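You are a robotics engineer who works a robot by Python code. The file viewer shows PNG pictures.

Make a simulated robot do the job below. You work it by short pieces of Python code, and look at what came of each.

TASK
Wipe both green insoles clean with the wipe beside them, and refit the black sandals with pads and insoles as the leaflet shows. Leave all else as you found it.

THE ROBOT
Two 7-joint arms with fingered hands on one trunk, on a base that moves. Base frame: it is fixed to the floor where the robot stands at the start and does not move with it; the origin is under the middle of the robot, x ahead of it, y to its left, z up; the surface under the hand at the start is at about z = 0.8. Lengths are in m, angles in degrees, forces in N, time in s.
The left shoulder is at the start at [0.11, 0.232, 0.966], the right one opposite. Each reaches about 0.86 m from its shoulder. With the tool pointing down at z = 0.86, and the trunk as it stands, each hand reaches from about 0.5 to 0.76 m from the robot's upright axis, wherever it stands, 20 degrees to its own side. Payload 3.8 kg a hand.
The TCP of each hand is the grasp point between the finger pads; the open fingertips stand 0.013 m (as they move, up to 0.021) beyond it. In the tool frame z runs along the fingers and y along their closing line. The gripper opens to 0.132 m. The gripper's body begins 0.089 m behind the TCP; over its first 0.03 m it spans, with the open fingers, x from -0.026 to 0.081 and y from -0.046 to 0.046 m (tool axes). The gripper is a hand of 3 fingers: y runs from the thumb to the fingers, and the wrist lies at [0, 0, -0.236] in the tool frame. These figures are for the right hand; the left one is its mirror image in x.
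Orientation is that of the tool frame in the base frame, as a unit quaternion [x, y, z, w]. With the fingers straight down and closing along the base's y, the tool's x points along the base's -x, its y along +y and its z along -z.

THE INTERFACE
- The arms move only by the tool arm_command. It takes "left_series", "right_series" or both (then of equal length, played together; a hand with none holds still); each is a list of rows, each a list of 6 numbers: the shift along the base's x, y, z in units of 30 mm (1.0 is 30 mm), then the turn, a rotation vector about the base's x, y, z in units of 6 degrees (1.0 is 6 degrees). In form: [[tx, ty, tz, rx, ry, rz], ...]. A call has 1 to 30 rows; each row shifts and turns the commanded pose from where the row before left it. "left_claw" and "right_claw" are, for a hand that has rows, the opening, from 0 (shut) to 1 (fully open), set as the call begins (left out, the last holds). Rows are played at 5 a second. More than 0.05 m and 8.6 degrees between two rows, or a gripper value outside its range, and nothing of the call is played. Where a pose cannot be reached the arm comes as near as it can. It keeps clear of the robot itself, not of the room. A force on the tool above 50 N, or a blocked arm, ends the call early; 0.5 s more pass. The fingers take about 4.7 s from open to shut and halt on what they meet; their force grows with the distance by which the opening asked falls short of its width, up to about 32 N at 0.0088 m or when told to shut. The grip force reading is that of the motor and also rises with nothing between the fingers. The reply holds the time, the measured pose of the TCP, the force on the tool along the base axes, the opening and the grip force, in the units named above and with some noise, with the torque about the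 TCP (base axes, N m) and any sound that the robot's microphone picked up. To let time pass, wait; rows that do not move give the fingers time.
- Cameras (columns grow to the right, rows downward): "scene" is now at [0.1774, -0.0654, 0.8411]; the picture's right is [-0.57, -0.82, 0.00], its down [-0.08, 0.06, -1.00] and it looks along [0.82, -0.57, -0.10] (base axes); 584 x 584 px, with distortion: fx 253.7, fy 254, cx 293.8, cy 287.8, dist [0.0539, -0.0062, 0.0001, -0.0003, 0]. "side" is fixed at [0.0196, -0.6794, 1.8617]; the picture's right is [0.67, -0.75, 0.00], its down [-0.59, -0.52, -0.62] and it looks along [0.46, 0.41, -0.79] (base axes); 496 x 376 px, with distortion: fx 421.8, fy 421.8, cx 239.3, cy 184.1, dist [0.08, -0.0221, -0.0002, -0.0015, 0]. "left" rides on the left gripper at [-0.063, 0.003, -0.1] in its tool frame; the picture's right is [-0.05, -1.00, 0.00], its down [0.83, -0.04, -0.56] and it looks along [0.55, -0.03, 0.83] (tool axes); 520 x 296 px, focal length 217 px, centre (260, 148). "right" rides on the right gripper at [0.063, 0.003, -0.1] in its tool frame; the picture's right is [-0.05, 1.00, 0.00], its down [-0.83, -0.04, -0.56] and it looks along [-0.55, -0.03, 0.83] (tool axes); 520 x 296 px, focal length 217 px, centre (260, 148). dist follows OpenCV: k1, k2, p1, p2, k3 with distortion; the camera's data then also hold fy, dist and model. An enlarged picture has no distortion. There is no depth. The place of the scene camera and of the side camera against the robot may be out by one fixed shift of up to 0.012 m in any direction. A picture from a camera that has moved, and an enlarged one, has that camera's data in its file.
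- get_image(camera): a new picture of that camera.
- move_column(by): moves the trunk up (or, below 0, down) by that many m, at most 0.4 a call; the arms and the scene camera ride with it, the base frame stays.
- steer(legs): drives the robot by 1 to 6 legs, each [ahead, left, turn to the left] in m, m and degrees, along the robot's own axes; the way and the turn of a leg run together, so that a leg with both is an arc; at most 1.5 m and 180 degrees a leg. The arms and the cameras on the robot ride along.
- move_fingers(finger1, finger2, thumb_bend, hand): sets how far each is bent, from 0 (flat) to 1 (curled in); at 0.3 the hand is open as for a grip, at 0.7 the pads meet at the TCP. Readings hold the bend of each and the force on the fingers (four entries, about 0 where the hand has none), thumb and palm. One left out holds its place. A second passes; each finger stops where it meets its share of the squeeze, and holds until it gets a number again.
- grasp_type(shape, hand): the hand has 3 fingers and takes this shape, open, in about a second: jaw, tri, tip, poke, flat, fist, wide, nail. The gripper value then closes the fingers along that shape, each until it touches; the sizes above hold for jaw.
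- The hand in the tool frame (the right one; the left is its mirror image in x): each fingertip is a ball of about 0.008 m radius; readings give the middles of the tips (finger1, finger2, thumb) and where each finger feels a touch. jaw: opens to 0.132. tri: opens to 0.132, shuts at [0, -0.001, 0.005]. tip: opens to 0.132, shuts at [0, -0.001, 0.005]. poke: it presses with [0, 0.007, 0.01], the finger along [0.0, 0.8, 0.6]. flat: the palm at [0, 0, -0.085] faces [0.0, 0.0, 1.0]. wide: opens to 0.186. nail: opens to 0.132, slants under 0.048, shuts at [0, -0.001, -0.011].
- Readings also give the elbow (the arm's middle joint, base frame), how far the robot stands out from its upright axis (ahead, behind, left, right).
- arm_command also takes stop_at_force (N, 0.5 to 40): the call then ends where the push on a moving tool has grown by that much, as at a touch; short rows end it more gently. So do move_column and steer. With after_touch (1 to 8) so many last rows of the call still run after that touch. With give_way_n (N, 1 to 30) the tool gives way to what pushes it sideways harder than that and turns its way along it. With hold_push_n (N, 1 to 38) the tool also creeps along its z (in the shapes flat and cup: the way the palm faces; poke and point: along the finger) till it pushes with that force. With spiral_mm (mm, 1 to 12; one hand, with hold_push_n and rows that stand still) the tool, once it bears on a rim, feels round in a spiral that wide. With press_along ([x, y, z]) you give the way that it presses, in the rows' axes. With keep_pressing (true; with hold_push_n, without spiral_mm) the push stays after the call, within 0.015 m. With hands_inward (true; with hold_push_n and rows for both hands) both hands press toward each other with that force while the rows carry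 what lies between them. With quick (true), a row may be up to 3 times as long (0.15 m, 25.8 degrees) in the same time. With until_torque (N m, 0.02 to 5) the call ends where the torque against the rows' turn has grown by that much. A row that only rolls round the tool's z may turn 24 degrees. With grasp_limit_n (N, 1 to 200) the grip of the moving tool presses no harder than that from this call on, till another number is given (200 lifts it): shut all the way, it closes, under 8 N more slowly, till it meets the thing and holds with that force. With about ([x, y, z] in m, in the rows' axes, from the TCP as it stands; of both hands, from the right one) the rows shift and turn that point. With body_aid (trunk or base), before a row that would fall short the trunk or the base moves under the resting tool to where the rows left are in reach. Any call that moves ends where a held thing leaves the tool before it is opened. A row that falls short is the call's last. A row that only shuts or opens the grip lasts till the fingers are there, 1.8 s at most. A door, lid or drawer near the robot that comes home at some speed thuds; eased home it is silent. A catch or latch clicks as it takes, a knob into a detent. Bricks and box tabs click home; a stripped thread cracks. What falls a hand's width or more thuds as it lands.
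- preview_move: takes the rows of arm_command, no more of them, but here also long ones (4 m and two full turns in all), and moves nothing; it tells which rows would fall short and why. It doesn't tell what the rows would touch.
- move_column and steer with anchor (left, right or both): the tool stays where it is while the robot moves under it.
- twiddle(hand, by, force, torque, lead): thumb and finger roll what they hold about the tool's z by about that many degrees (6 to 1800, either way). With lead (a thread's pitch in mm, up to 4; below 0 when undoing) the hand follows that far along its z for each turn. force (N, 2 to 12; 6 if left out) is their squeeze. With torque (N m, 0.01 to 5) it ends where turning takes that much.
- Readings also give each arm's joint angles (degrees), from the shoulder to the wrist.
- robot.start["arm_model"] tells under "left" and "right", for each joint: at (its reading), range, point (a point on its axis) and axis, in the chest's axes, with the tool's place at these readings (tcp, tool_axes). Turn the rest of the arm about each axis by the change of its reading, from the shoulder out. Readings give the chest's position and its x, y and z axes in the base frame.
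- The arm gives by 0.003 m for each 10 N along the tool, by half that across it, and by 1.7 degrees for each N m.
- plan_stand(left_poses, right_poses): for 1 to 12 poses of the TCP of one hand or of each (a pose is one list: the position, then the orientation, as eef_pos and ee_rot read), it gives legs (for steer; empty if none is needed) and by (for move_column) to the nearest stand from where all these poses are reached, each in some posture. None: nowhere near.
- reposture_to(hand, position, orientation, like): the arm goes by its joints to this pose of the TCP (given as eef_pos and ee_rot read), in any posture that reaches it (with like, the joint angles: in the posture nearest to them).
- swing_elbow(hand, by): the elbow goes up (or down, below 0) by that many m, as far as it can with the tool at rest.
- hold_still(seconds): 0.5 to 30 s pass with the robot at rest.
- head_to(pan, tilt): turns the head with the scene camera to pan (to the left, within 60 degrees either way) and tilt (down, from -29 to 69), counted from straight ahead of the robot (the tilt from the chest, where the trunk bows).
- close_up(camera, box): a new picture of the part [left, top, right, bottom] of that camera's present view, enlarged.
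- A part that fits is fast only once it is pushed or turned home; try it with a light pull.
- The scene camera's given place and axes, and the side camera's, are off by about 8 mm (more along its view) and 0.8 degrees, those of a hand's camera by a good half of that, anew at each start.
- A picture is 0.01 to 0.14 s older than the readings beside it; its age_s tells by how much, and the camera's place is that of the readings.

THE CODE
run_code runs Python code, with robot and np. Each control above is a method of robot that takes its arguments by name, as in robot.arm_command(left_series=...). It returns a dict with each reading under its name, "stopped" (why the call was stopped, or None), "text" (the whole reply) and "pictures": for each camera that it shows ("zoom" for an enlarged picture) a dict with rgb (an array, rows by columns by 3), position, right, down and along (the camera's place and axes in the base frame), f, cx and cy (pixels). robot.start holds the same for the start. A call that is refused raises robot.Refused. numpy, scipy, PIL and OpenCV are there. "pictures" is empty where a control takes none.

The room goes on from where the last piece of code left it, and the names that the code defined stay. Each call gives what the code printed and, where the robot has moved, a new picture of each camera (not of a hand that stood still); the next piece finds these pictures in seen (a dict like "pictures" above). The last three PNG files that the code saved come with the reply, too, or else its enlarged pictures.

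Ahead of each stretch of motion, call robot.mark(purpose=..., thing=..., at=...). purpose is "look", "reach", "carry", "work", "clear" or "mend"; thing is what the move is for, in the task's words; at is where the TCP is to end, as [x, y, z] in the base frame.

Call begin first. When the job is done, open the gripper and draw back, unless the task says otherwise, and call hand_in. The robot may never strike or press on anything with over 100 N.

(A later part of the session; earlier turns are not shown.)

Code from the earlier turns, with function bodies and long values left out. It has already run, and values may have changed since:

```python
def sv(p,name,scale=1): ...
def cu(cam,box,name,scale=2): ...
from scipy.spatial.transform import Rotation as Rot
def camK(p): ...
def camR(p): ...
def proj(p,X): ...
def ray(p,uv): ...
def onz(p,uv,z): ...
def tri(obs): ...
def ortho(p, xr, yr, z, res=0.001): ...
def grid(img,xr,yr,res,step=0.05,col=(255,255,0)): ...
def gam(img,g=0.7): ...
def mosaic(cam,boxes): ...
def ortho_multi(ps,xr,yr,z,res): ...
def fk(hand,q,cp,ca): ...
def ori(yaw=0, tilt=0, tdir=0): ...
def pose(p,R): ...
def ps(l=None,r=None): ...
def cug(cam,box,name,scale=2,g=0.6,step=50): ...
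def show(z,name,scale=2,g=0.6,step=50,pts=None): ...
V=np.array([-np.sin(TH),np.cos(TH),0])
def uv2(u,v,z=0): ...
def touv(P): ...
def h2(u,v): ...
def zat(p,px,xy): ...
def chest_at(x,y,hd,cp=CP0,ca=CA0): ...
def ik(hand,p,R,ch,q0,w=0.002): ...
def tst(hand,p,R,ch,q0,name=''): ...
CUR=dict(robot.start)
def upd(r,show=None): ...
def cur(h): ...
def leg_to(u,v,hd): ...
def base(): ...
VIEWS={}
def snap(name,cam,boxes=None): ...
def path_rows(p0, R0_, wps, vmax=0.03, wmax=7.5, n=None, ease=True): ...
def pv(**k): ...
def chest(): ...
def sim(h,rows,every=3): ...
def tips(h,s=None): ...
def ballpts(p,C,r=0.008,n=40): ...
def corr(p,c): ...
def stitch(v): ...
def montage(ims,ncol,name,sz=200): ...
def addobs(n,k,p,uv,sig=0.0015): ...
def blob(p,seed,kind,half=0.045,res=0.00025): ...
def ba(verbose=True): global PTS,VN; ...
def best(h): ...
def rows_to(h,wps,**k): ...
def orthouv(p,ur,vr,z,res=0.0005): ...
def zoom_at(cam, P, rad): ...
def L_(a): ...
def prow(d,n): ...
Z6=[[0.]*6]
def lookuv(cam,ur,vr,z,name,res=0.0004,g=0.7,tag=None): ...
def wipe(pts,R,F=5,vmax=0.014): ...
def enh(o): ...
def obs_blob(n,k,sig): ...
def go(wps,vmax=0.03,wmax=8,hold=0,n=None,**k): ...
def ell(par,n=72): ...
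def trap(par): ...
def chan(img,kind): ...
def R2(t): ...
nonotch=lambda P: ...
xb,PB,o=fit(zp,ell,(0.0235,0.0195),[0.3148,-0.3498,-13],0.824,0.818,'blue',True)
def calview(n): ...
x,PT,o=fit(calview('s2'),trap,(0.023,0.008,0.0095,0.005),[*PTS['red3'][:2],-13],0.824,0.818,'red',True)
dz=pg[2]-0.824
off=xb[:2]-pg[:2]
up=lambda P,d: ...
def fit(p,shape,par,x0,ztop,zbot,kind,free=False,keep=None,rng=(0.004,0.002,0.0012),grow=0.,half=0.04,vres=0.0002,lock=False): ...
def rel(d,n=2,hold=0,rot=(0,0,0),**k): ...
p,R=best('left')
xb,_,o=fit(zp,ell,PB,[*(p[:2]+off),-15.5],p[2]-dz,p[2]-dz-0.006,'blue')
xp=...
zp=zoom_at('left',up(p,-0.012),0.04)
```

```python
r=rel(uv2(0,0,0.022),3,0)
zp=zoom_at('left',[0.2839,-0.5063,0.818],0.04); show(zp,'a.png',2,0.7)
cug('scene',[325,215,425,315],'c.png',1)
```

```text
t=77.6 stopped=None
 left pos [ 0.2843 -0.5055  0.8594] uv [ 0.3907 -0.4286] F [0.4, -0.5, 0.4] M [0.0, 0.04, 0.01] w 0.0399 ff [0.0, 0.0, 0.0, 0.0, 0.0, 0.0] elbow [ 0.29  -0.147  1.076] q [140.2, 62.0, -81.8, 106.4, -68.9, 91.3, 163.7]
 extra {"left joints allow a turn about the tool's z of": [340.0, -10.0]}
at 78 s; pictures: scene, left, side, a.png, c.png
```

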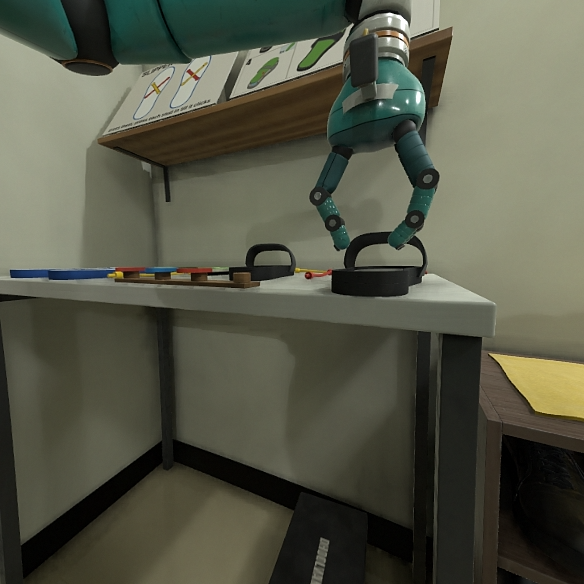

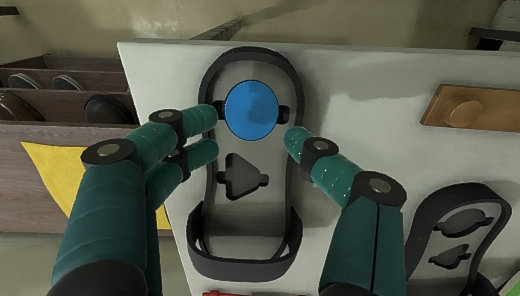

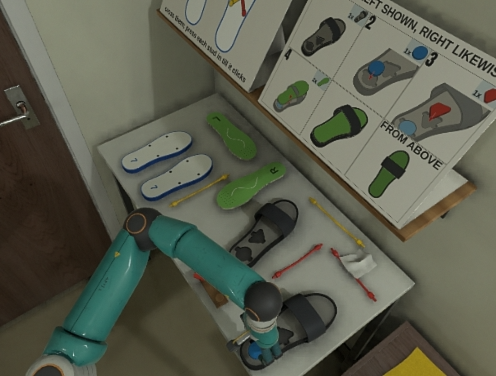

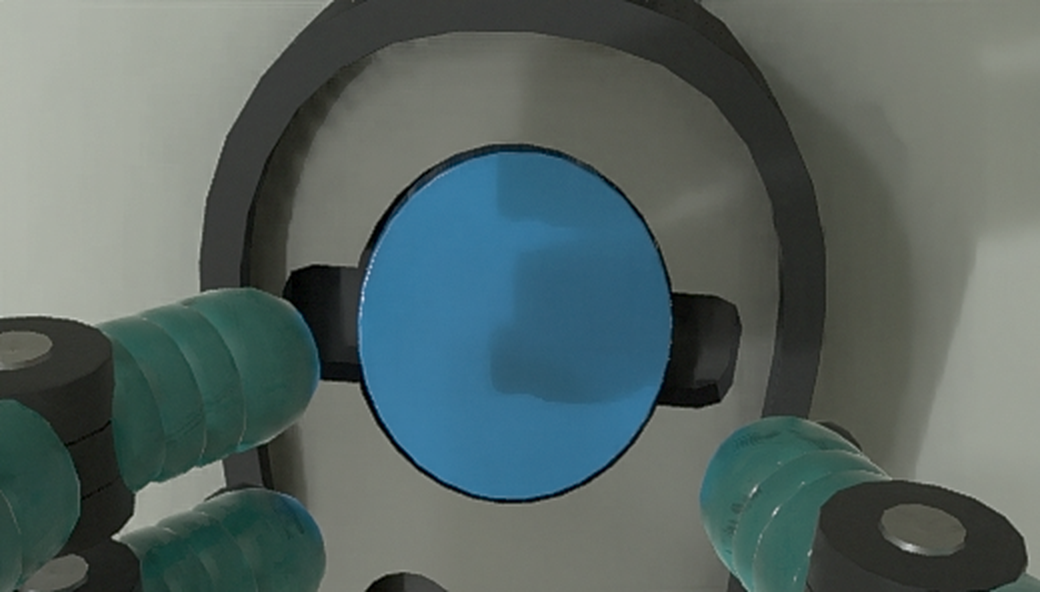

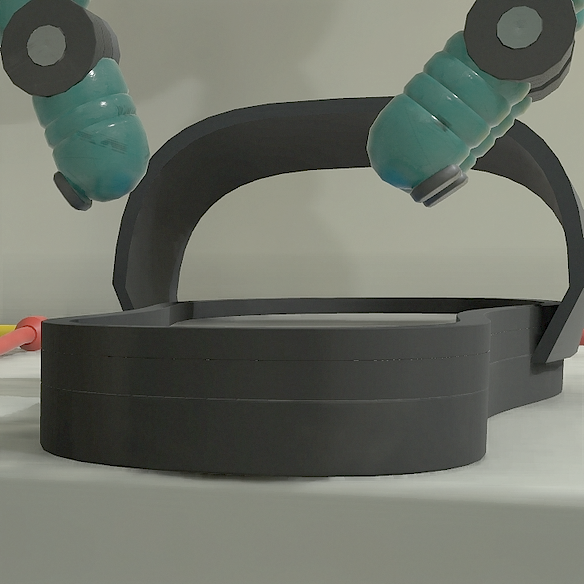

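```python
za=zoom_at('left',PTS['Barch2'],0.035)
xa,_,o=fit(za,trap,PT,[0.3466,-0.5276,164.57],0.8177,0.8177,'dark',keep=nonotch,grow=0.0008)
G=np.array([0.3736,-0.133,0.8275])
robot.mark(purpose='reach',thing='red pad',at=L_(G))
p,R=best('left'); m=p+0.92*(G-p); m[2]=0.86
wps=[(m,ori(165.1)),(up(G,0.018),ori(165.1))]; rows=rows_to('left',wps); pv(left=rows); sim('left',rows,4)
r=go(wps,hold=1)
zp=zoom_at('left',G,0.04); xb,_,o=fit(zp,trap,PT,[*G[:2],165.1],0.824,0.818,'red'); montage([('pad',o)],1,'a.png',400); print(best('left')[0])
```

```text
fit dark xy [ 0.3472 -0.5278] uv [ 0.4571 -0.4362] ang 164.52 grow 0.0008 n 54 mad 0.00009 
every row is in reach
left fingertips at the last pose, as now bent (base frame): [[0.355, -0.157, 0.84], [0.378, -0.164, 0.84], [0.381, -0.105, 0.841]]
0 [ 0.391 -0.412  0.859] [140.  65. -82. 108. -69.  92. 162.] err 0.0000 elbow [ 0.281 -0.134  1.076] wrist [ 0.392 -0.411  1.096]
4 [ 0.392 -0.294  0.86 ] [137.  83. -82. 112. -70.  94. 148.] err 0.0000 elbow [ 0.217 -0.052  1.064] wrist [ 0.392 -0.292  1.096]
8 [ 0.393 -0.175  0.86 ] [134.  98. -83. 108. -72.  97. 129.] err 0.0000 elbow [ 0.15  -0.005  1.053] wrist [ 0.393 -0.174  1.096]
12 [ 0.394 -0.058  0.851] [131. 106. -85.  97. -75.  97. 108.] err 0.0000 elbow [0.107 0.014 1.045] wrist [ 0.394 -0.058  1.088]
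13 [ 0.394 -0.046  0.846] [130. 107. -86.  95. -75.  96. 105.] err 0.0000 elbow [0.104 0.015 1.044] wrist [ 0.394 -0.046  1.082]
t=81.0 stopped=None
 left pos [ 0.373  -0.1347  0.8457] uv [ 0.3937 -0.0473] F [-0.6, -0.1, -1.5] M [0.0, 0.0, -0.04] w 0.0399 ff [0.0, 0.0, 0.0, 0.1, 0.1, 0.1] elbow [0.104 0.016 1.04 ] q [124.5, 106.7, -80.0, 95.3, -75.4, 96.3, 105.7]
 extra {"left joints allow a turn about the tool's z of": [270.0, -60.0]}
  err [-0.0004 -0.0008  0.0003] [ 0.09 -0.04  0.16]
fit red xy [ 0.3721 -0.1334] uv [ 0.3926 -0.0463] ang 164.92 grow -0.0003 n 71 mad 0.00005 
[ 0.3732 -0.1338  0.8458]
at 81 s; pictures: scene, left, side, a.png
```

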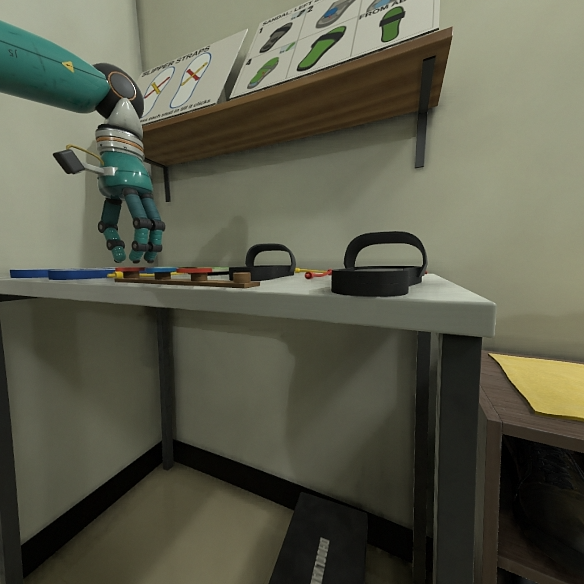

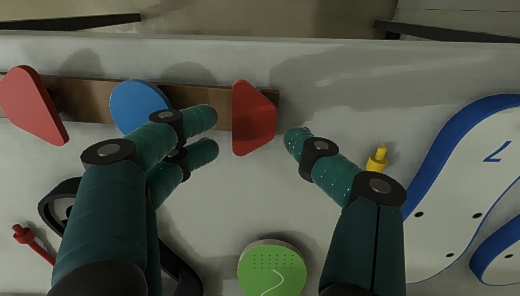

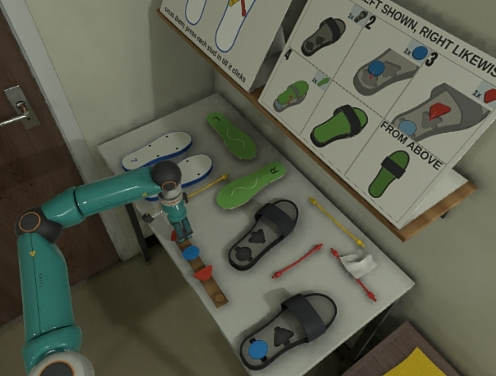

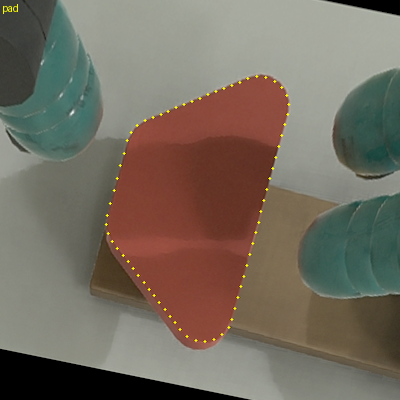

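```python
G=np.array([0.3725,-0.1335,0.8277])
r=go([(G,ori(164.9))],vmax=0.01)
r=upd(robot.arm_command(left_series=Z6,left_claw=0,grasp_limit_n=8),['left'])
pg,Rg=best('left'); zp=zoom_at('left',pg,0.04); xb,_,o=fit(zp,trap,PT,[*G[:2],165.1],0.824,0.818,'red'); dz=pg[2]-0.824; off=xb[:2]-pg[:2]; print(off,dz)
def yaw_of(R): return np.degrees(np.arctan2(-R[1,0],-R[0,0]))
yw=yaw_of(Rg)+164.55-xb[2]; print(yw)
if min(CUR['left_finger forces'][:2])>2 and np.linalg.norm(off)<0.004:
    T=np.array([*(np.array([0.3468,-0.5277])-off),0.8435])
    robot.mark(purpose='carry',thing='red pad',at=[float(T[0]),float(T[1]),0.838])
    mid1=pg+0.06*(T-pg); mid1[2]=0.858; mid2=pg+0.95*(T-pg); mid2[2]=0.856
    wps=[(up(pg,0.016),Rg),(mid1,Rg),(mid2,ori(yw)),(T,ori(yw))]
    r=go(wps,vmax=0.028,hold=2)
    p,R=best('left'); zp=zoom_at('left',up(p,-0.012),0.045); show(zp,'b.png',2,0.7); ims=[]
    xb,_,o=fit(zp,trap,PT,[*(p[:2]+off),164.55],p[2]-dz,p[2]-dz-0.006,'red'); ims.append(('pad',o))
    xp,_,o=fit(zp,trap,PT,[0.3468,-0.5277,164.55],0.8177,0.8177,'dark',keep=lambda P:P[:,0]>0.018,grow=0.0008,lock=True,rng=(0.002,0.001)); ims.append(('pocket',o)); print(p,xp-xb)
    montage(ims,2,'a.png',400); cug('scene',[325,205,435,315],'c.png',2)
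```

```text
t=82.0 stopped=None
 left pos [ 0.3738 -0.1343  0.8263] uv [ 0.3944 -0.0468] F [-0.7, 0.2, 1.0] M [0.01, -0.02, -0.02] w 0.0399 ff [0.0, 0.0, 0.1, 0.1, 0.0, 0.1] elbow [0.101 0.016 1.04 ] q [122.4, 107.1, -80.9, 96.6, -75.6, 93.1, 105.4]
 extra {"left joints allow a turn about the tool's z of": [270.0, -60.0]}
  err [ 0.001  -0.0003 -0.0007] [ 0.05 -0.06 -0.09]
t=83.2 stopped=None
 left pos [ 0.3739 -0.1341  0.8264] uv [ 0.3945 -0.0466] F [0.1, -0.3, -0.3] M [0.03, 0.01, 0.01] w 0.0258 ff [3.6, 3.5, 0.0, 0.0, 7.1, 0.0] elbow [0.101 0.016 1.04 ] q [122.4, 107.1, -80.9, 96.6, -75.6, 93.1, 105.3]
 extra {'left_mean force': [0.14, 0.12, 0.31], 'left_touch': [[-0.0111, 0.0152, 0.0044], [0.0121, 0.0146, 0.0054], [-0.0007, -0.0145, 0.0036]], 'right_mean force': [0.06, -0.36, 0.02], "left joints allow a turn about the tool's z of": [270.0, -60.0]}
fit red xy [ 0.3723 -0.1337] uv [ 0.3929 -0.0465] ang 164.52 grow -0.0003 n 69 mad 0.00009 
[-0.0012 -0.    ] 0.002983228477667743
164.78863908865628
t=87.1 stopped=None
 left pos [ 0.3459 -0.5283  0.8422] uv [ 0.4559 -0.4369] F [-0.2, 0.6, -0.6] M [0.04, 0.01, 0.04] w 0.0258 ff [4.1, 3.8, 0.1, 0.0, 7.8, 0.0] elbow [ 0.311 -0.177  1.046] q [133.8, 54.8, -77.6, 91.1, -75.7, 95.2, 154.3]
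 extra {'left_mean force': [-0.4, -0.45, -0.3], 'left_touch': [[-0.0109, 0.0153, 0.0057], [0.0115, 0.0153, 0.005], [0.0006, -0.0142, 0.0044]], 'right_mean force': [0.05, -0.2, -0.13], "left joints allow a turn about the tool's z of": [320.0, -20.0]}
  err [-0.0021 -0.0002 -0.0011] [ 0.11 -0.06  0.04]
fit red xy [ 0.347  -0.5285] uv [ 0.457  -0.4369] ang 164.41 grow 0.0001 n 67 mad 0.00018 
fit dark xy [ 0.3466 -0.5286] uv [ 0.4566 -0.4371] ang 164.55 grow 0.0008 n 15 mad 0.00008 
[ 0.3459 -0.5279  0.8424] [-0.0004 -0.0001  0.136 ]
at 87 s; pictures: scene, left, side, b.png, a.png, c.png
```

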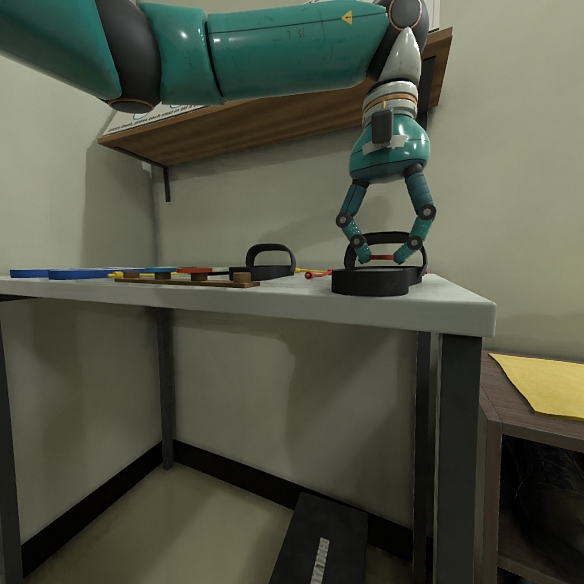

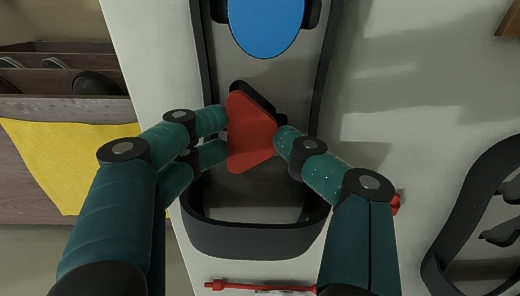

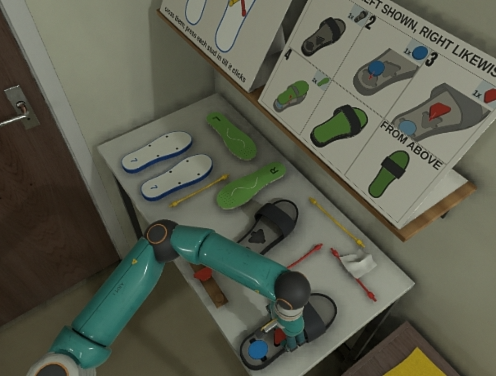

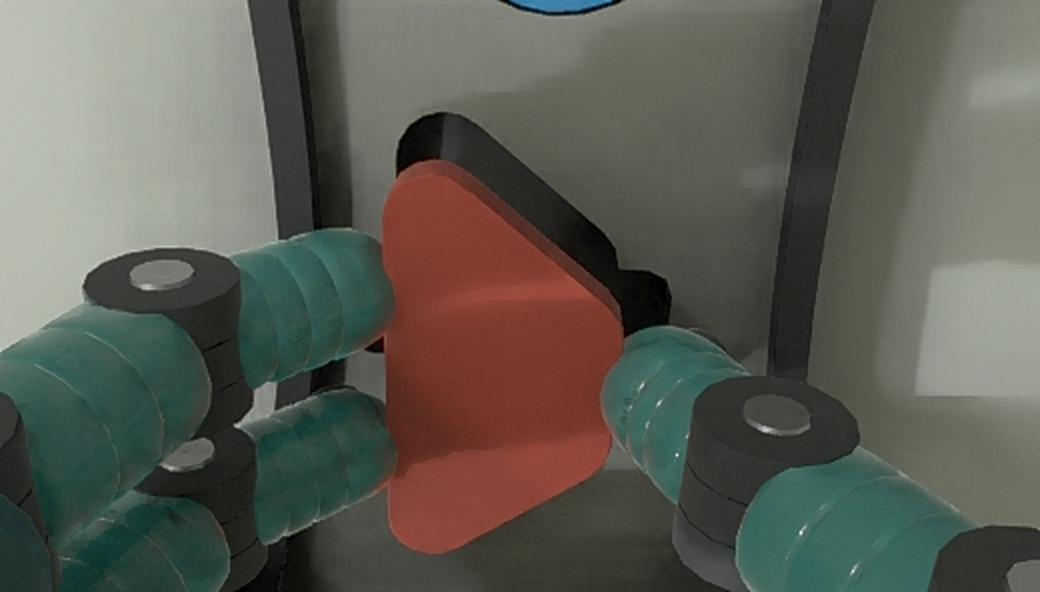

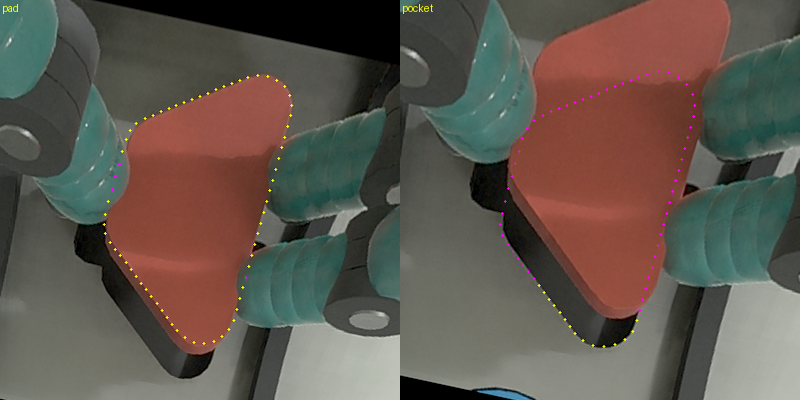

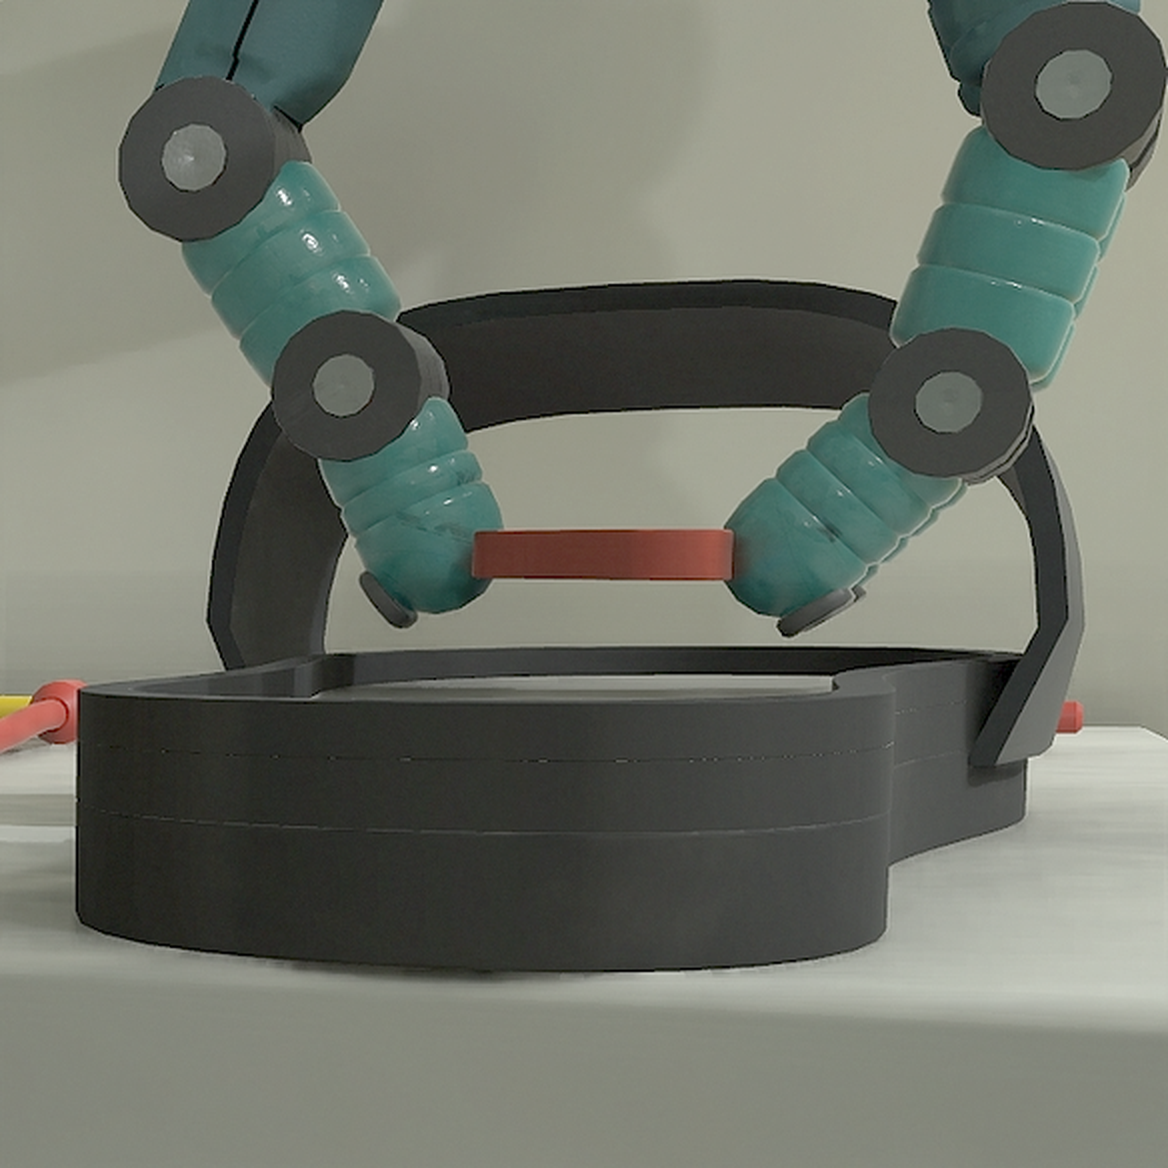

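```python
ms=[];rs=[]
for n,v in VIEWS.items():
    if v['cam']!='left': continue
    s=v['st']; a,b,c=fk('left',s['left_joint angles'],np.array(s['chest position']),s['chest axes']); R=Rot.from_matrix([b,Rot.from_quat(s['left_ee_rot']).as_matrix()]).mean().as_matrix(); pp=(a+s['left_eef_pos'])/2
    ms.append(R.T@(v['full']['position']-pp)); rs.append(R.T@camR(v['full']).T)
MP=np.mean(ms,0); MR=Rot.from_matrix(rs).mean().as_matrix(); print(MP,np.std(ms,0))
def best3():
    full=robot.get_image(camera='left')['pictures']['left']; p,R=best('left'); Rc=Rot.from_matrix(camR(full).T@MR.T).as_matrix()
    R=Rot.from_matrix([R,Rc]).mean().as_matrix(); p=(2*p+full['position']-R@MP)/3; return p,R,p+R@MP-full['position']
def zl(P,rad):
    z=zoom_at('left',P,rad); z['position']=z['position']+best3()[2]; return z
def align(shape,par,kind,pk,keep,grow,name='a.png'):
    p,R,_=best3(); zp=zl(up(p,-0.012),0.045); ims=[]
    xb,_,o=fit(zp,shape,par,[*(p[:2]),pk[2]],p[2]-dz,p[2]-dz-0.006,kind); ims.append(('pad',o))
    xp,_,o=fit(zp,shape,par,pk,0.8177,0.8177,'dark',keep=keep,grow=grow,lock=True,rng=(0.002,0.001)); ims.append(('pocket',o)); print('tcp',p,'seen diff',xp-xb,'map diff',np.array(pk)-xb)
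    montage(ims,2,name,400); return xp-xb
pk=[0.3468,-0.5277,164.55]; kp=lambda P:(P[:,0]>0.02)|((P[:,0]>0.012)&(P[:,1]<0.008))
d=align(trap,PT,'red',pk,kp,0.0008)
r=rel([d[0],d[1]-0.0003,-0.005],2,2)
d=align(trap,PT,'red',pk,kp,0.0008)
cug('scene',[325,205,435,315],'c.png',1)
if np.linalg.norm(d[:2])<0.0007:
    robot.mark(purpose='clear',thing='red pad',at=L_(up(best('left')[0],0.025)))
    r=upd(robot.arm_command(left_series=Z6*2,left_claw=(CUR['left_gripper_width']+0.005)/0.132),['left'])
    r=rel(uv2(-0.003,0,0.024),3,0)
    zp=zl([*pk[:2],0.818],0.045); show(zp,'b.png',2,0.7)
```

```text
[-0.0627  0.003  -0.1003] [0.0008 0.0004 0.0006]
fit red xy [ 0.3459 -0.528 ] uv [ 0.4558 -0.4367] ang 164.22 grow 0.0001 n 67 mad 0.00014 
fit dark xy [ 0.3456 -0.5283] uv [ 0.4556 -0.437 ] ang 164.54 grow 0.0008 n 21 mad 0.00012 
tcp [ 0.3463 -0.5281  0.8425] seen diff [-0.0003 -0.0003  0.3225] map diff [0.0009 0.0003 0.3313]
t=88.0 stopped=None
 left pos [ 0.3451 -0.5283  0.838 ] uv [ 0.4551 -0.4371] F [0.2, -0.4, -0.8] M [0.0, 0.02, -0.02] w 0.0258 ff [4.1, 3.7, 0.0, 0.0, 7.7, 0.0] elbow [ 0.311 -0.176  1.042] q [133.4, 54.8, -77.7, 91.4, -76.1, 94.7, 154.4]
 extra {'left_mean force': [0.32, -0.06, -0.15], 'left_touch': [[-0.0114, 0.0158, 0.0066], [0.0116, 0.0151, 0.0049], [0.0002, -0.0147, 0.0038]], 'right_mean force': [0.27, 0.05, 0.27], "left joints allow a turn about the tool's z of": [320.0, -20.0]}
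fit red xy [ 0.3452 -0.5283] uv [ 0.4552 -0.4371] ang 164.56 grow 0.0002 n 66 mad 0.00015 
fit dark xy [ 0.3452 -0.5281] uv [ 0.4551 -0.4369] ang 164.54 grow 0.0008 n 21 mad 0.00010 
tcp [ 0.3458 -0.5283  0.8379] seen diff [-0.      0.0002 -0.0146] map diff [ 0.0016  0.0006 -0.0054]
t=89.3 stopped=None
 left pos [ 0.3452 -0.5284  0.8382] uv [ 0.4552 -0.4372] F [0.9, -0.7, -0.5] M [-0.04, -0.01, 0.0] w 0.0296 ff [0.1, 0.1, 0.0, 0.0, 0.0, 0.1] elbow [ 0.311 -0.176  1.042] q [133.4, 54.8, -77.7, 91.4, -76.1, 94.7, 154.4]
 extra {'left_mean force': [-0.13, -0.16, 0.12], 'right_mean force': [-0.06, 0.03, -0.12], "left joints allow a turn about the tool's z of": [320.0, -20.0]}
t=90.4 stopped=None
 left pos [ 0.3446 -0.5282  0.861 ] uv [ 0.4546 -0.4371] F [0.7, -0.1, 0.8] M [-0.02, 0.0, -0.01] w 0.0296 ff [0.0, 0.0, 0.0, 0.0, 0.0, 0.1] elbow [ 0.312 -0.181  1.052] q [135.4, 54.9, -76.7, 90.3, -74.5, 97.0, 154.1]
 extra {"left joints allow a turn about the tool's z of": [320.0, -20.0]}
at 90 s; pictures: scene, left, side, a.png, c.png, b.png
```

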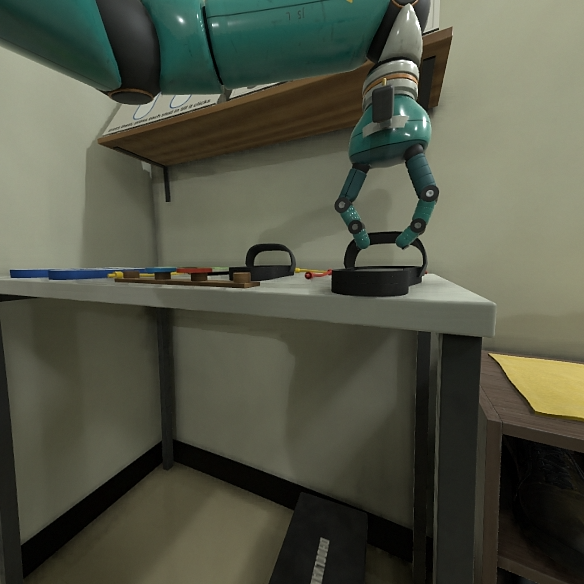

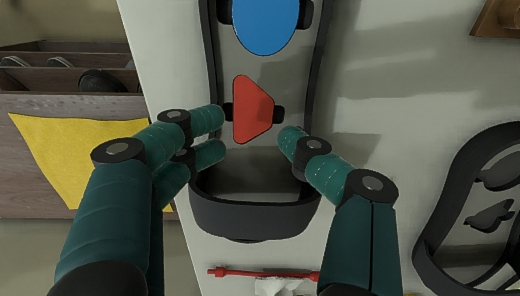

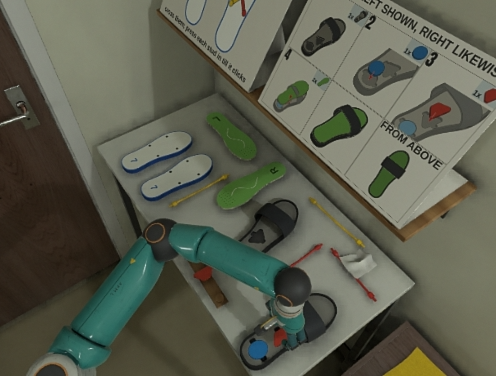

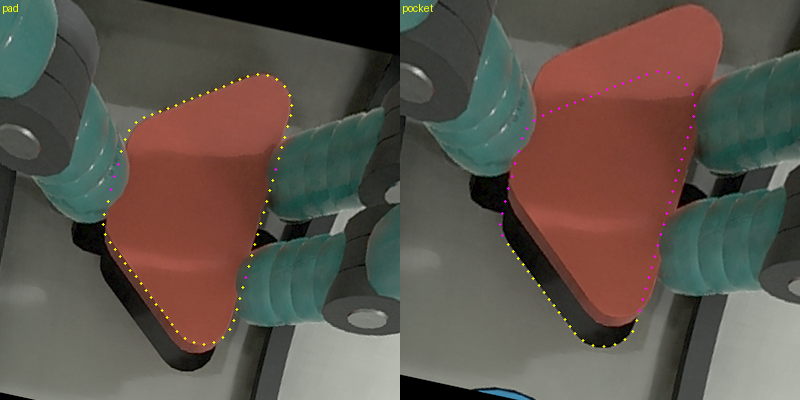

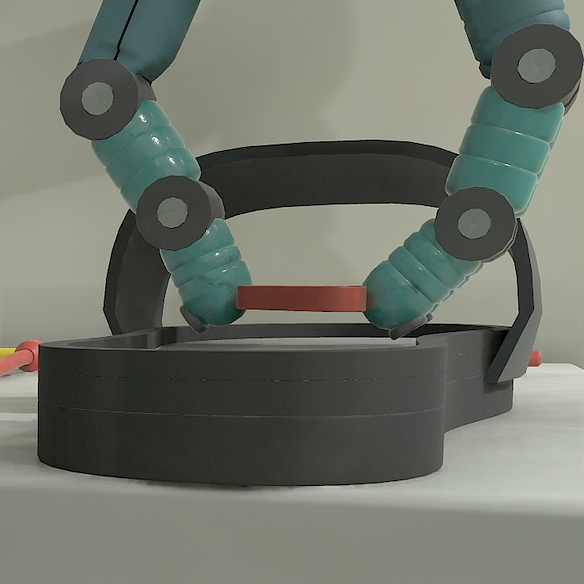

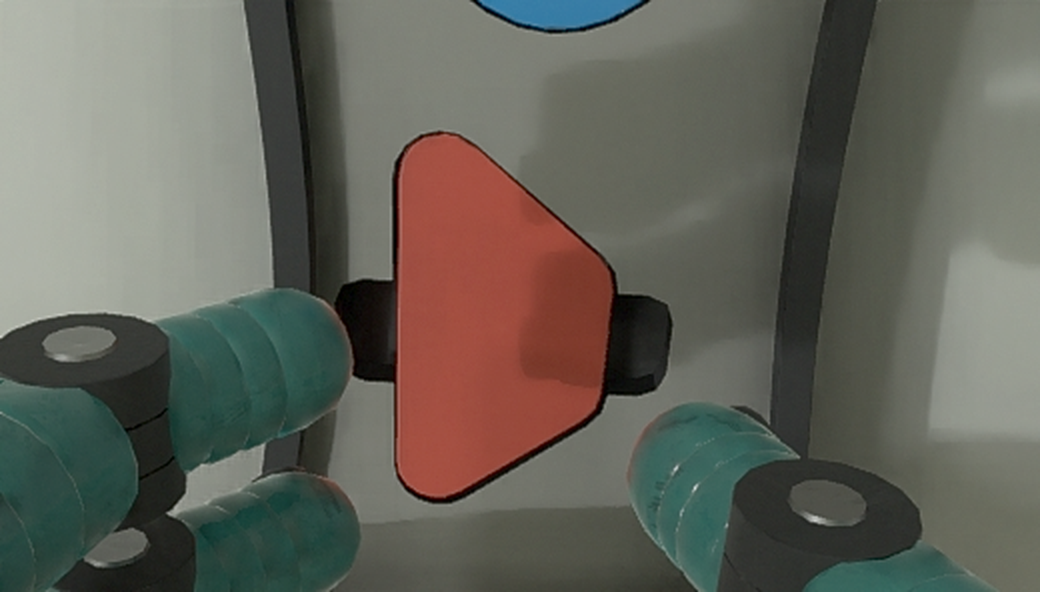

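```python
x,_,o=fit(calview('s2'),ell,PB,[*PTS['blue2'][:2],-14],0.824,0.818,'blue')
def hover(x,yaw,claw,thing,shape,par,kind,ang):
    G=np.array([x[0],x[1],0.8277]); robot.mark(purpose='reach',thing=thing,at=L_(G))
    p,R=best('left'); m=p+0.9*(G-p); m[2]=0.86
    r=go([(m,ori(yaw)),(up(G,0.018),ori(yaw))],hold=1,left_claw=claw)
    xb,_,o=fit(zl(G,0.04),shape,par,[*G[:2],ang],0.824,0.818,kind); montage([('pad',o)],1,'c.png',300); return xb
def grip(G,yaw,shape,par,kind,ang):
    global dz
    r=go([(G,ori(yaw))],vmax=0.01)
    r=upd(robot.arm_command(left_series=Z6,left_claw=0,grasp_limit_n=8),['left'])
    pg,Rg,_=best3(); xb,_,o=fit(zl(pg,0.04),shape,par,[*G[:2],ang],0.824,0.818,kind); dz=pg[2]-0.824; print('off',xb[:2]-pg[:2],dz); return pg,Rg,xb
def carry(pg,Rg,xb,pk,thing):
    dy=pk[2]-xb[2]; yw=yaw_of(Rg)+dy; T=np.array([*(np.array(pk[:2])-R2(dy)@(xb[:2]-pg[:2])),0.8435])
    robot.mark(purpose='carry',thing=thing,at=[float(T[0]),float(T[1]),0.838])
    mid1=pg+0.12*(T-pg); mid1[2]=0.856; mid2=pg+0.92*(T-pg); mid2[2]=0.855
    return go([(up(pg,0.016),Rg),(mid1,Rg),(mid2,ori(yw)),(T,ori(yw))],vmax=0.022,hold=2)
xb=hover(x,165.5,0.37,'blue pad',ell,PB,'blue',-14.5)
assert np.linalg.norm(xb[:2]-x[:2])<0.004
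pg,Rg,xb=grip(np.array([xb[0],xb[1],0.8277])+V*0.001,165.5,ell,PB,'blue',-14.5)
assert min(CUR['left_finger forces'][:2])>2
pk=[0.4502,-0.3133,-0.2]; kp=lambda P:P[:,0]<-0.012
carry(pg,Rg,xb,pk,'blue pad')
d=align(ell,PB,'blue',pk,kp,0.0011)
```

```text
fit blue xy [ 0.3541 -0.205 ] uv [ 0.3912 -0.1201] ang -17.17 grow 0.0003 n 72 mad 0.00012 
t=93.4 stopped=None
 left pos [ 0.3531 -0.2045  0.8462] uv [ 0.3901 -0.1198] F [0.2, 0.1, 0.8] M [0.01, 0.01, -0.03] w 0.0478 ff [0.0, 0.0, 0.0, 0.0, 0.0, 0.0] elbow [0.125 0.009 1.04 ] q [122.1, 102.8, -73.7, 104.5, -73.9, 96.9, 119.6]
 extra {"left joints allow a turn about the tool's z of": [290.0, -50.0]}
  err [-0.0009  0.0009  0.0012] [-0.05  0.22 -0.08]
fit blue xy [ 0.3532 -0.2043] uv [ 0.3901 -0.1196] ang -14.81 grow 0.0000 n 72 mad 0.00008 
t=94.3 stopped=None
 left pos [ 0.3537 -0.2039  0.8264] uv [ 0.3905 -0.1191] F [0.2, 0.4, 0.4] M [-0.05, 0.0, -0.01] w 0.0478 ff [0.1, 0.0, 0.0, 0.0, 0.1, 0.0] elbow [0.121 0.012 1.038] q [119.8, 103.1, -74.6, 105.6, -74.8, 93.8, 119.6]
 extra {"left joints allow a turn about the tool's z of": [290.0, -50.0]}
  err [ 0.0004 -0.0002 -0.0006] [-0.1   0.2   0.08]
t=95.6 stopped=None
 left pos [ 0.3538 -0.2039  0.8269] uv [ 0.3906 -0.1191] F [-0.2, 0.8, -0.3] M [0.0, 0.01, -0.03] w 0.0332 ff [3.4, 4.0, 0.0, 0.1, 7.3, 0.0] elbow [0.121 0.012 1.038] q [119.8, 103.2, -74.6, 105.6, -74.8, 93.8, 119.6]
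 extra {'left_mean force': [0.01, -0.16, 0.12], 'left_touch': [[-0.0086, 0.0182, 0.0049], [0.0095, 0.0188, 0.0053], [0.0003, -0.0191, 0.0042]], 'right_mean force': [-0.07, -0.16, 0.15], "left joints allow a turn about the tool's z of": [290.0, -50.0]}
fit blue xy [ 0.3526 -0.2046] uv [ 0.3895 -0.12  ] ang -12.73 grow -0.0000 n 61 mad 0.00005 
off [-0.0013 -0.0011] 0.0036637487360338117
t=98.0 stopped=None
 left pos [ 0.4522 -0.3126  0.8425] uv [ 0.5109 -0.2029] F [-0.7, 0.2, -0.1] M [0.0, 0.02, 0.01] w 0.0332 ff [3.6, 4.0, 0.1, 0.0, 7.3, 0.0] elbow [ 0.249 -0.07   1.033] q [127.6, 76.4, -78.0, 79.5, -78.7, 98.1, 133.5]
 extra {'left_mean force': [-0.01, -0.31, -0.14], 'left_touch': [[-0.009, 0.0191, 0.0053], [0.0093, 0.0193, 0.0044], [0.0001, -0.0192, 0.0039]], 'right_mean force': [0.05, 0.03, 0.5], "left joints allow a turn about the tool's z of": [300.0, -40.0]}
  err [ 0.0012 -0.0006 -0.0007] [ 0.34  0.17 -0.07]
fit blue xy [ 0.4522 -0.3143] uv [ 0.5113 -0.2046] ang 0.76 grow 0.0002 n 63 mad 0.00013 
fit dark xy [ 0.4497 -0.3131] uv [ 0.5086 -0.2039] ang -0.20 grow 0.0011 n 23 mad 0.00004 
tcp [ 0.4533 -0.313   0.8427] seen diff [-0.0026  0.0013 -0.9563] map diff [-0.002   0.001  -0.9563]
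at 98 s; pictures: scene, left, side, c.png, a.png
```

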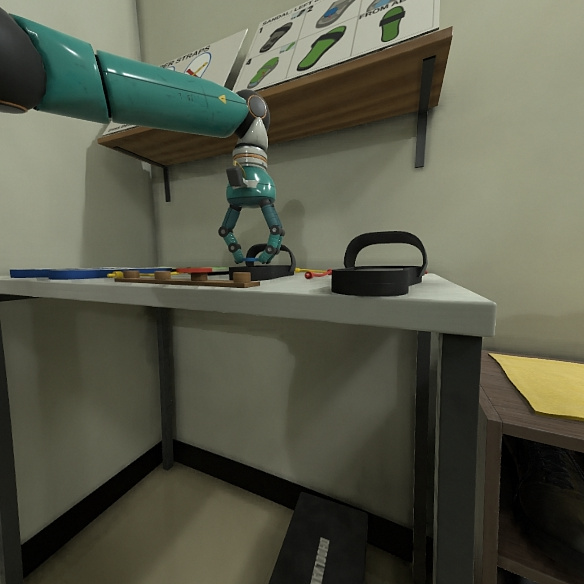

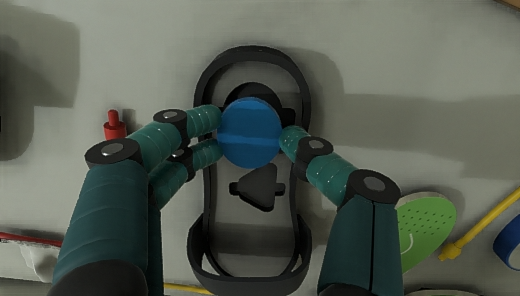

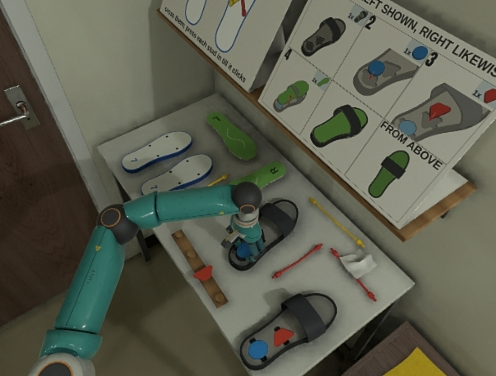

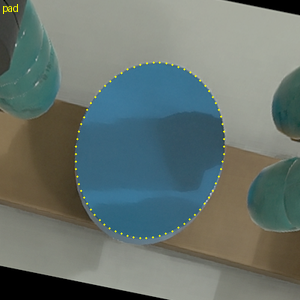

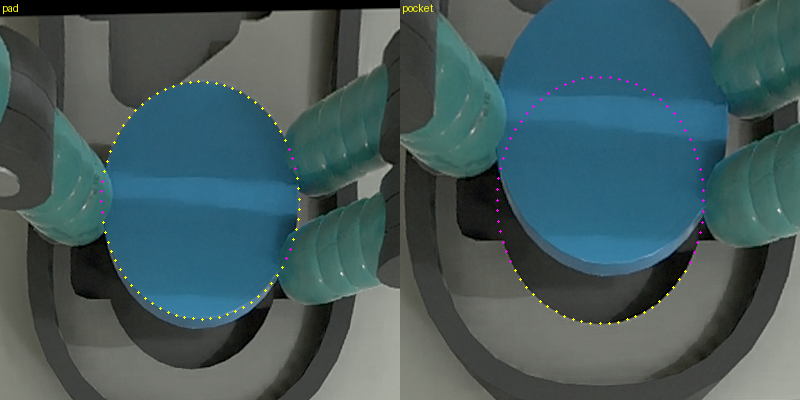

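```python
def release(thing,pk):
    robot.mark(purpose='clear',thing=thing,at=L_(up(best('left')[0],0.024)))
    r=upd(robot.arm_command(left_series=Z6*2,left_claw=(CUR['left_gripper_width']+0.0052)/0.132),['left'])
    r=rel(uv2(-0.003,0,0.024),3,0)
    zp=zl([*pk[:2],0.818],0.045); show(zp,'b.png',2,0.7)
r=rel([-0.0018,0.0008,-0.005],2,2,rot=(0,0,-0.6))
d=align(ell,PB,'blue',pk,kp,0.0011)
if np.linalg.norm(d[:2])<0.0007: release('blue pad',pk)
```

```text
t=98.8 stopped=None
 left pos [ 0.4503 -0.3119  0.8385] uv [ 0.5089 -0.2026] F [-0.3, -0.2, -0.5] M [-0.01, 0.02, -0.01] w 0.0332 ff [3.5, 3.9, 0.0, 0.1, 7.3, 0.1] elbow [ 0.247 -0.07   1.032] q [127.0, 77.0, -77.9, 80.8, -78.8, 97.4, 133.4]
 extra {'left_mean force': [-0.35, 0.34, -0.13], 'left_touch': [[-0.0093, 0.0185, 0.0049], [0.0088, 0.0194, 0.0048], [0.0001, -0.0191, 0.0044]], 'right_mean force': [-0.22, 0.03, 0.23], "left joints allow a turn about the tool's z of": [300.0, -40.0]}
fit blue xy [ 0.4492 -0.3135] uv [ 0.5082 -0.2044] ang -0.66 grow 0.0003 n 62 mad 0.00010 
fit dark xy [ 0.4492 -0.3135] uv [ 0.5083 -0.2044] ang -0.20 grow 0.0011 n 23 mad 0.00003 
tcp [ 0.4503 -0.3123  0.8383] seen diff [ 0.0001 -0.      0.4597] map diff [0.001  0.0002 0.4598]
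t=99.8 stopped=None
 left pos [ 0.4503 -0.3119  0.8386] uv [ 0.5089 -0.2026] F [0.3, -0.3, 0.9] M [0.02, 0.02, 0.01] w 0.037 ff [0.0, 0.0, 0.0, 0.0, 0.1, 0.1] elbow [ 0.247 -0.07   1.032] q [127.0, 77.0, -77.9, 80.7, -78.7, 97.4, 133.4]
 extra {'left_mean force': [-0.01, -0.32, -0.07], 'right_mean force': [-0.01, 0.12, -0.06], "left joints allow a turn about the tool's z of": [300.0, -40.0]}
t=100.7 stopped=None
 left pos [ 0.4472 -0.3103  0.8617] uv [ 0.5055 -0.2017] F [0.6, -0.2, 0.4] M [0.04, 0.0, 0.01] w 0.037 ff [0.1, 0.0, 0.1, 0.1, 0.0, 0.1] elbow [ 0.243 -0.069  1.038] q [129.2, 77.2, -77.0, 80.0, -78.1, 100.4, 133.3]
 extra {"left joints allow a turn about the tool's z of": [300.0, -40.0]}
at 101 s; pictures: scene, left, side, a.png, b.png
```

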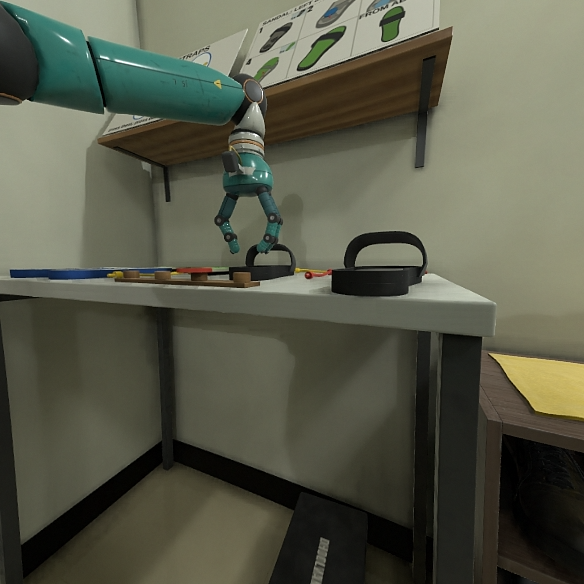

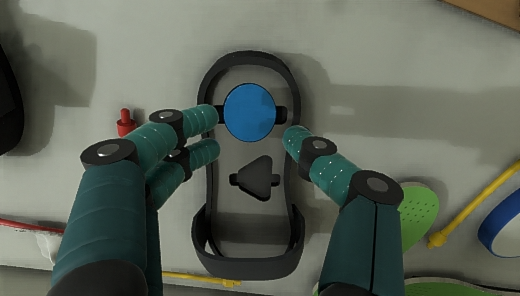

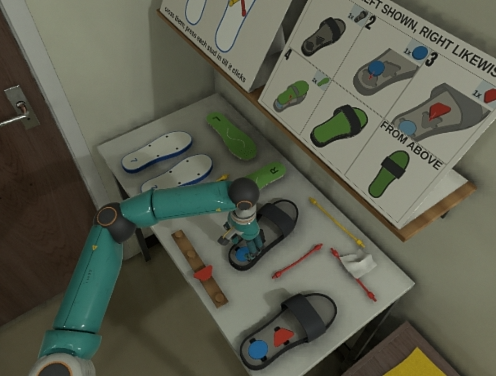

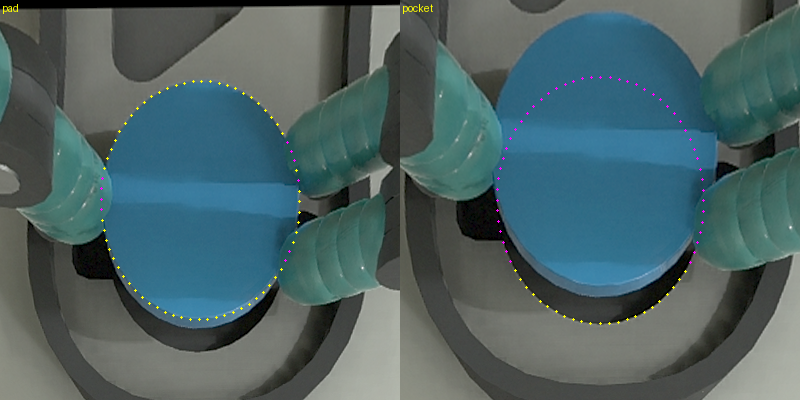

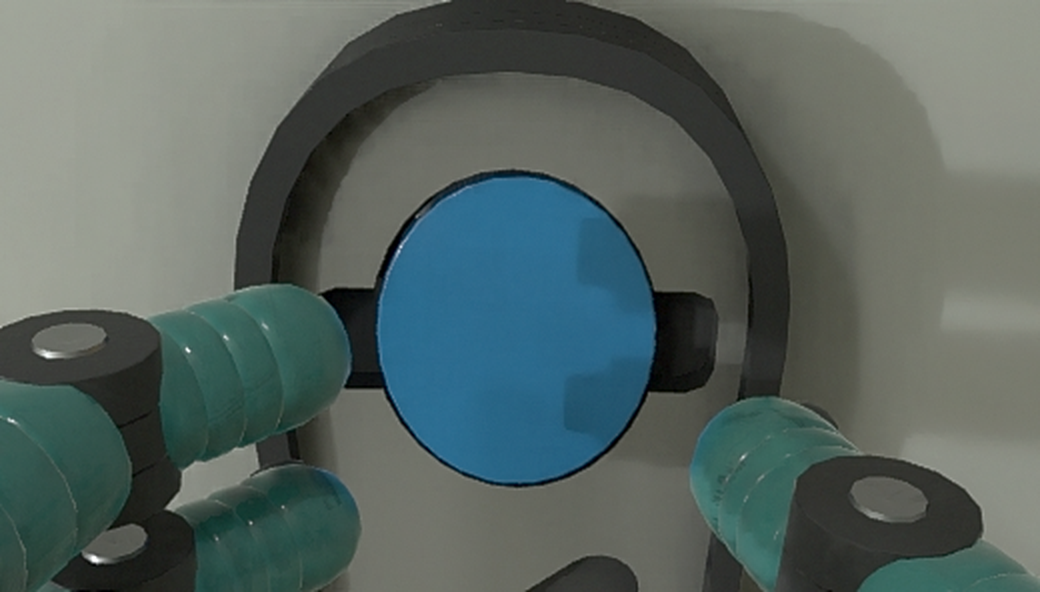

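```python
snap('l9','left')
xa,_,o=fit(zl([0.5162,-0.3094,0.818],0.035),trap,PT,[0.5162,-0.3094,0],0.8177,0.8177,'dark',keep=nonotch,grow=0.0008)
x=np.array([0.3340,-0.2771])
xb=hover(x,164.7,0.31,'red pad',trap,PT,'red',-15.4)
assert np.linalg.norm(xb[:2]-x[:2])<0.004
pg,Rg,xb=grip(np.array([xb[0],xb[1],0.8277])+V*0.0003,180+xb[2],trap,PT,'red',xb[2])
assert min(CUR['left_finger forces'][:2])>2
pk=[0.5156,-0.3094,-0.05]; kp=lambda P:(P[:,0]<-0.02)|((P[:,0]<-0.012)&(P[:,1]<0.008))
carry(pg,Rg,xb,pk,'red pad')
d=align(trap,PT,'red',pk,kp,0.0008)
```

```text
fit dark xy [ 0.5171 -0.3096] uv [ 0.5735 -0.1854] ang 0.13 grow 0.0010 n 54 mad 0.00010 
t=102.3 stopped=None
 left pos [ 0.3344 -0.2785  0.8445] uv [ 0.3885 -0.1961] F [-0.2, -0.1, -0.4] M [-0.03, 0.02, 0.02] w 0.0405 ff [0.0, 0.0, 0.1, 0.0, 0.1, 0.0] elbow [ 0.158 -0.006  1.041] q [125.9, 96.1, -74.8, 111.7, -73.3, 95.6, 132.9]
 extra {"left joints allow a turn about the tool's z of": [300.0, -40.0]}
  err [ 0.0006 -0.0012 -0.0014] [ 0.16 -0.33 -0.02]
fit red xy [ 0.3338 -0.2775] uv [ 0.3877 -0.1953] ang -15.46 grow -0.0004 n 71 mad 0.00010 
t=103.3 stopped=None
 left pos [ 0.3337 -0.2772  0.829 ] uv [ 0.3875 -0.195 ] F [0.6, -0.2, -0.9] M [0.03, -0.03, 0.03] w 0.0405 ff [0.1, 0.0, 0.1, 0.0, 0.0, 0.1] elbow [ 0.159 -0.005  1.036] q [123.9, 96.2, -75.4, 112.3, -74.0, 93.6, 132.7]
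 extra {"left joints allow a turn about the tool's z of": [300.0, -40.0]}
  err [-0.0001 -0.0001  0.0007] [-0.08  0.26  0.19]
t=104.6 stopped=None
 left pos [ 0.3337 -0.2771  0.8293] uv [ 0.3875 -0.1949] F [0.3, 0.2, 0.1] M [0.01, 0.04, 0.03] w 0.0245 ff [3.2, 3.8, 0.0, 0.0, 7.0, 0.0] elbow [ 0.159 -0.005  1.036] q [124.0, 96.3, -75.4, 112.3, -74.0, 93.6, 132.7]
 extra {'left_mean force': [0.01, 0.03, 0.23], 'left_touch': [[-0.01, 0.015, 0.0058], [0.0108, 0.0149, 0.006], [0.0005, -0.0146, 0.0057]], 'right_mean force': [-0.08, 0.03, 0.02], "left joints allow a turn about the tool's z of": [300.0, -40.0]}
fit red xy [ 0.333  -0.2781] uv [ 0.387 -0.196] ang -14.98 grow -0.0003 n 68 mad 0.00012 
off [-0.001  -0.0007] 0.005081145638254236
t=107.3 stopped=None
 left pos [ 0.5159 -0.3089  0.8449] uv [ 0.5722 -0.1849] F [0.4, -0.3, -0.8] M [0.01, 0.02, 0.01] w 0.0244 ff [3.4, 3.9, 0.1, 0.0, 7.0, 0.0] elbow [ 0.284 -0.116  1.029] q [128.4, 66.2, -78.8, 56.0, -81.9, 99.2, 121.2]
 extra {'left_mean force': [0.05, -0.45, -0.61], 'left_touch': [[-0.0105, 0.0149, 0.0063], [0.0103, 0.0148, 0.0061], [-0.0004, -0.0148, 0.0061]], 'right_mean force': [-0.14, 0.24, -0.12], "left joints allow a turn about the tool's z of": [290.0, -50.0]}
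  err [-0.0003  0.0001  0.0014] [-0.19  0.01 -0.38]
fit red xy [ 0.5147 -0.3094] uv [ 0.5711 -0.1857] ang -0.44 grow -0.0002 n 65 mad 0.00011 
fit dark xy [ 0.515  -0.3094] uv [ 0.5714 -0.1856] ang -0.04 grow 0.0008 n 21 mad 0.00011 
tcp [ 0.5159 -0.3084  0.8447] seen diff [ 0.0003 -0.      0.3984] map diff [ 0.0009 -0.      0.3899]
at 107 s; pictures: scene, left, side, c.png, a.png
```

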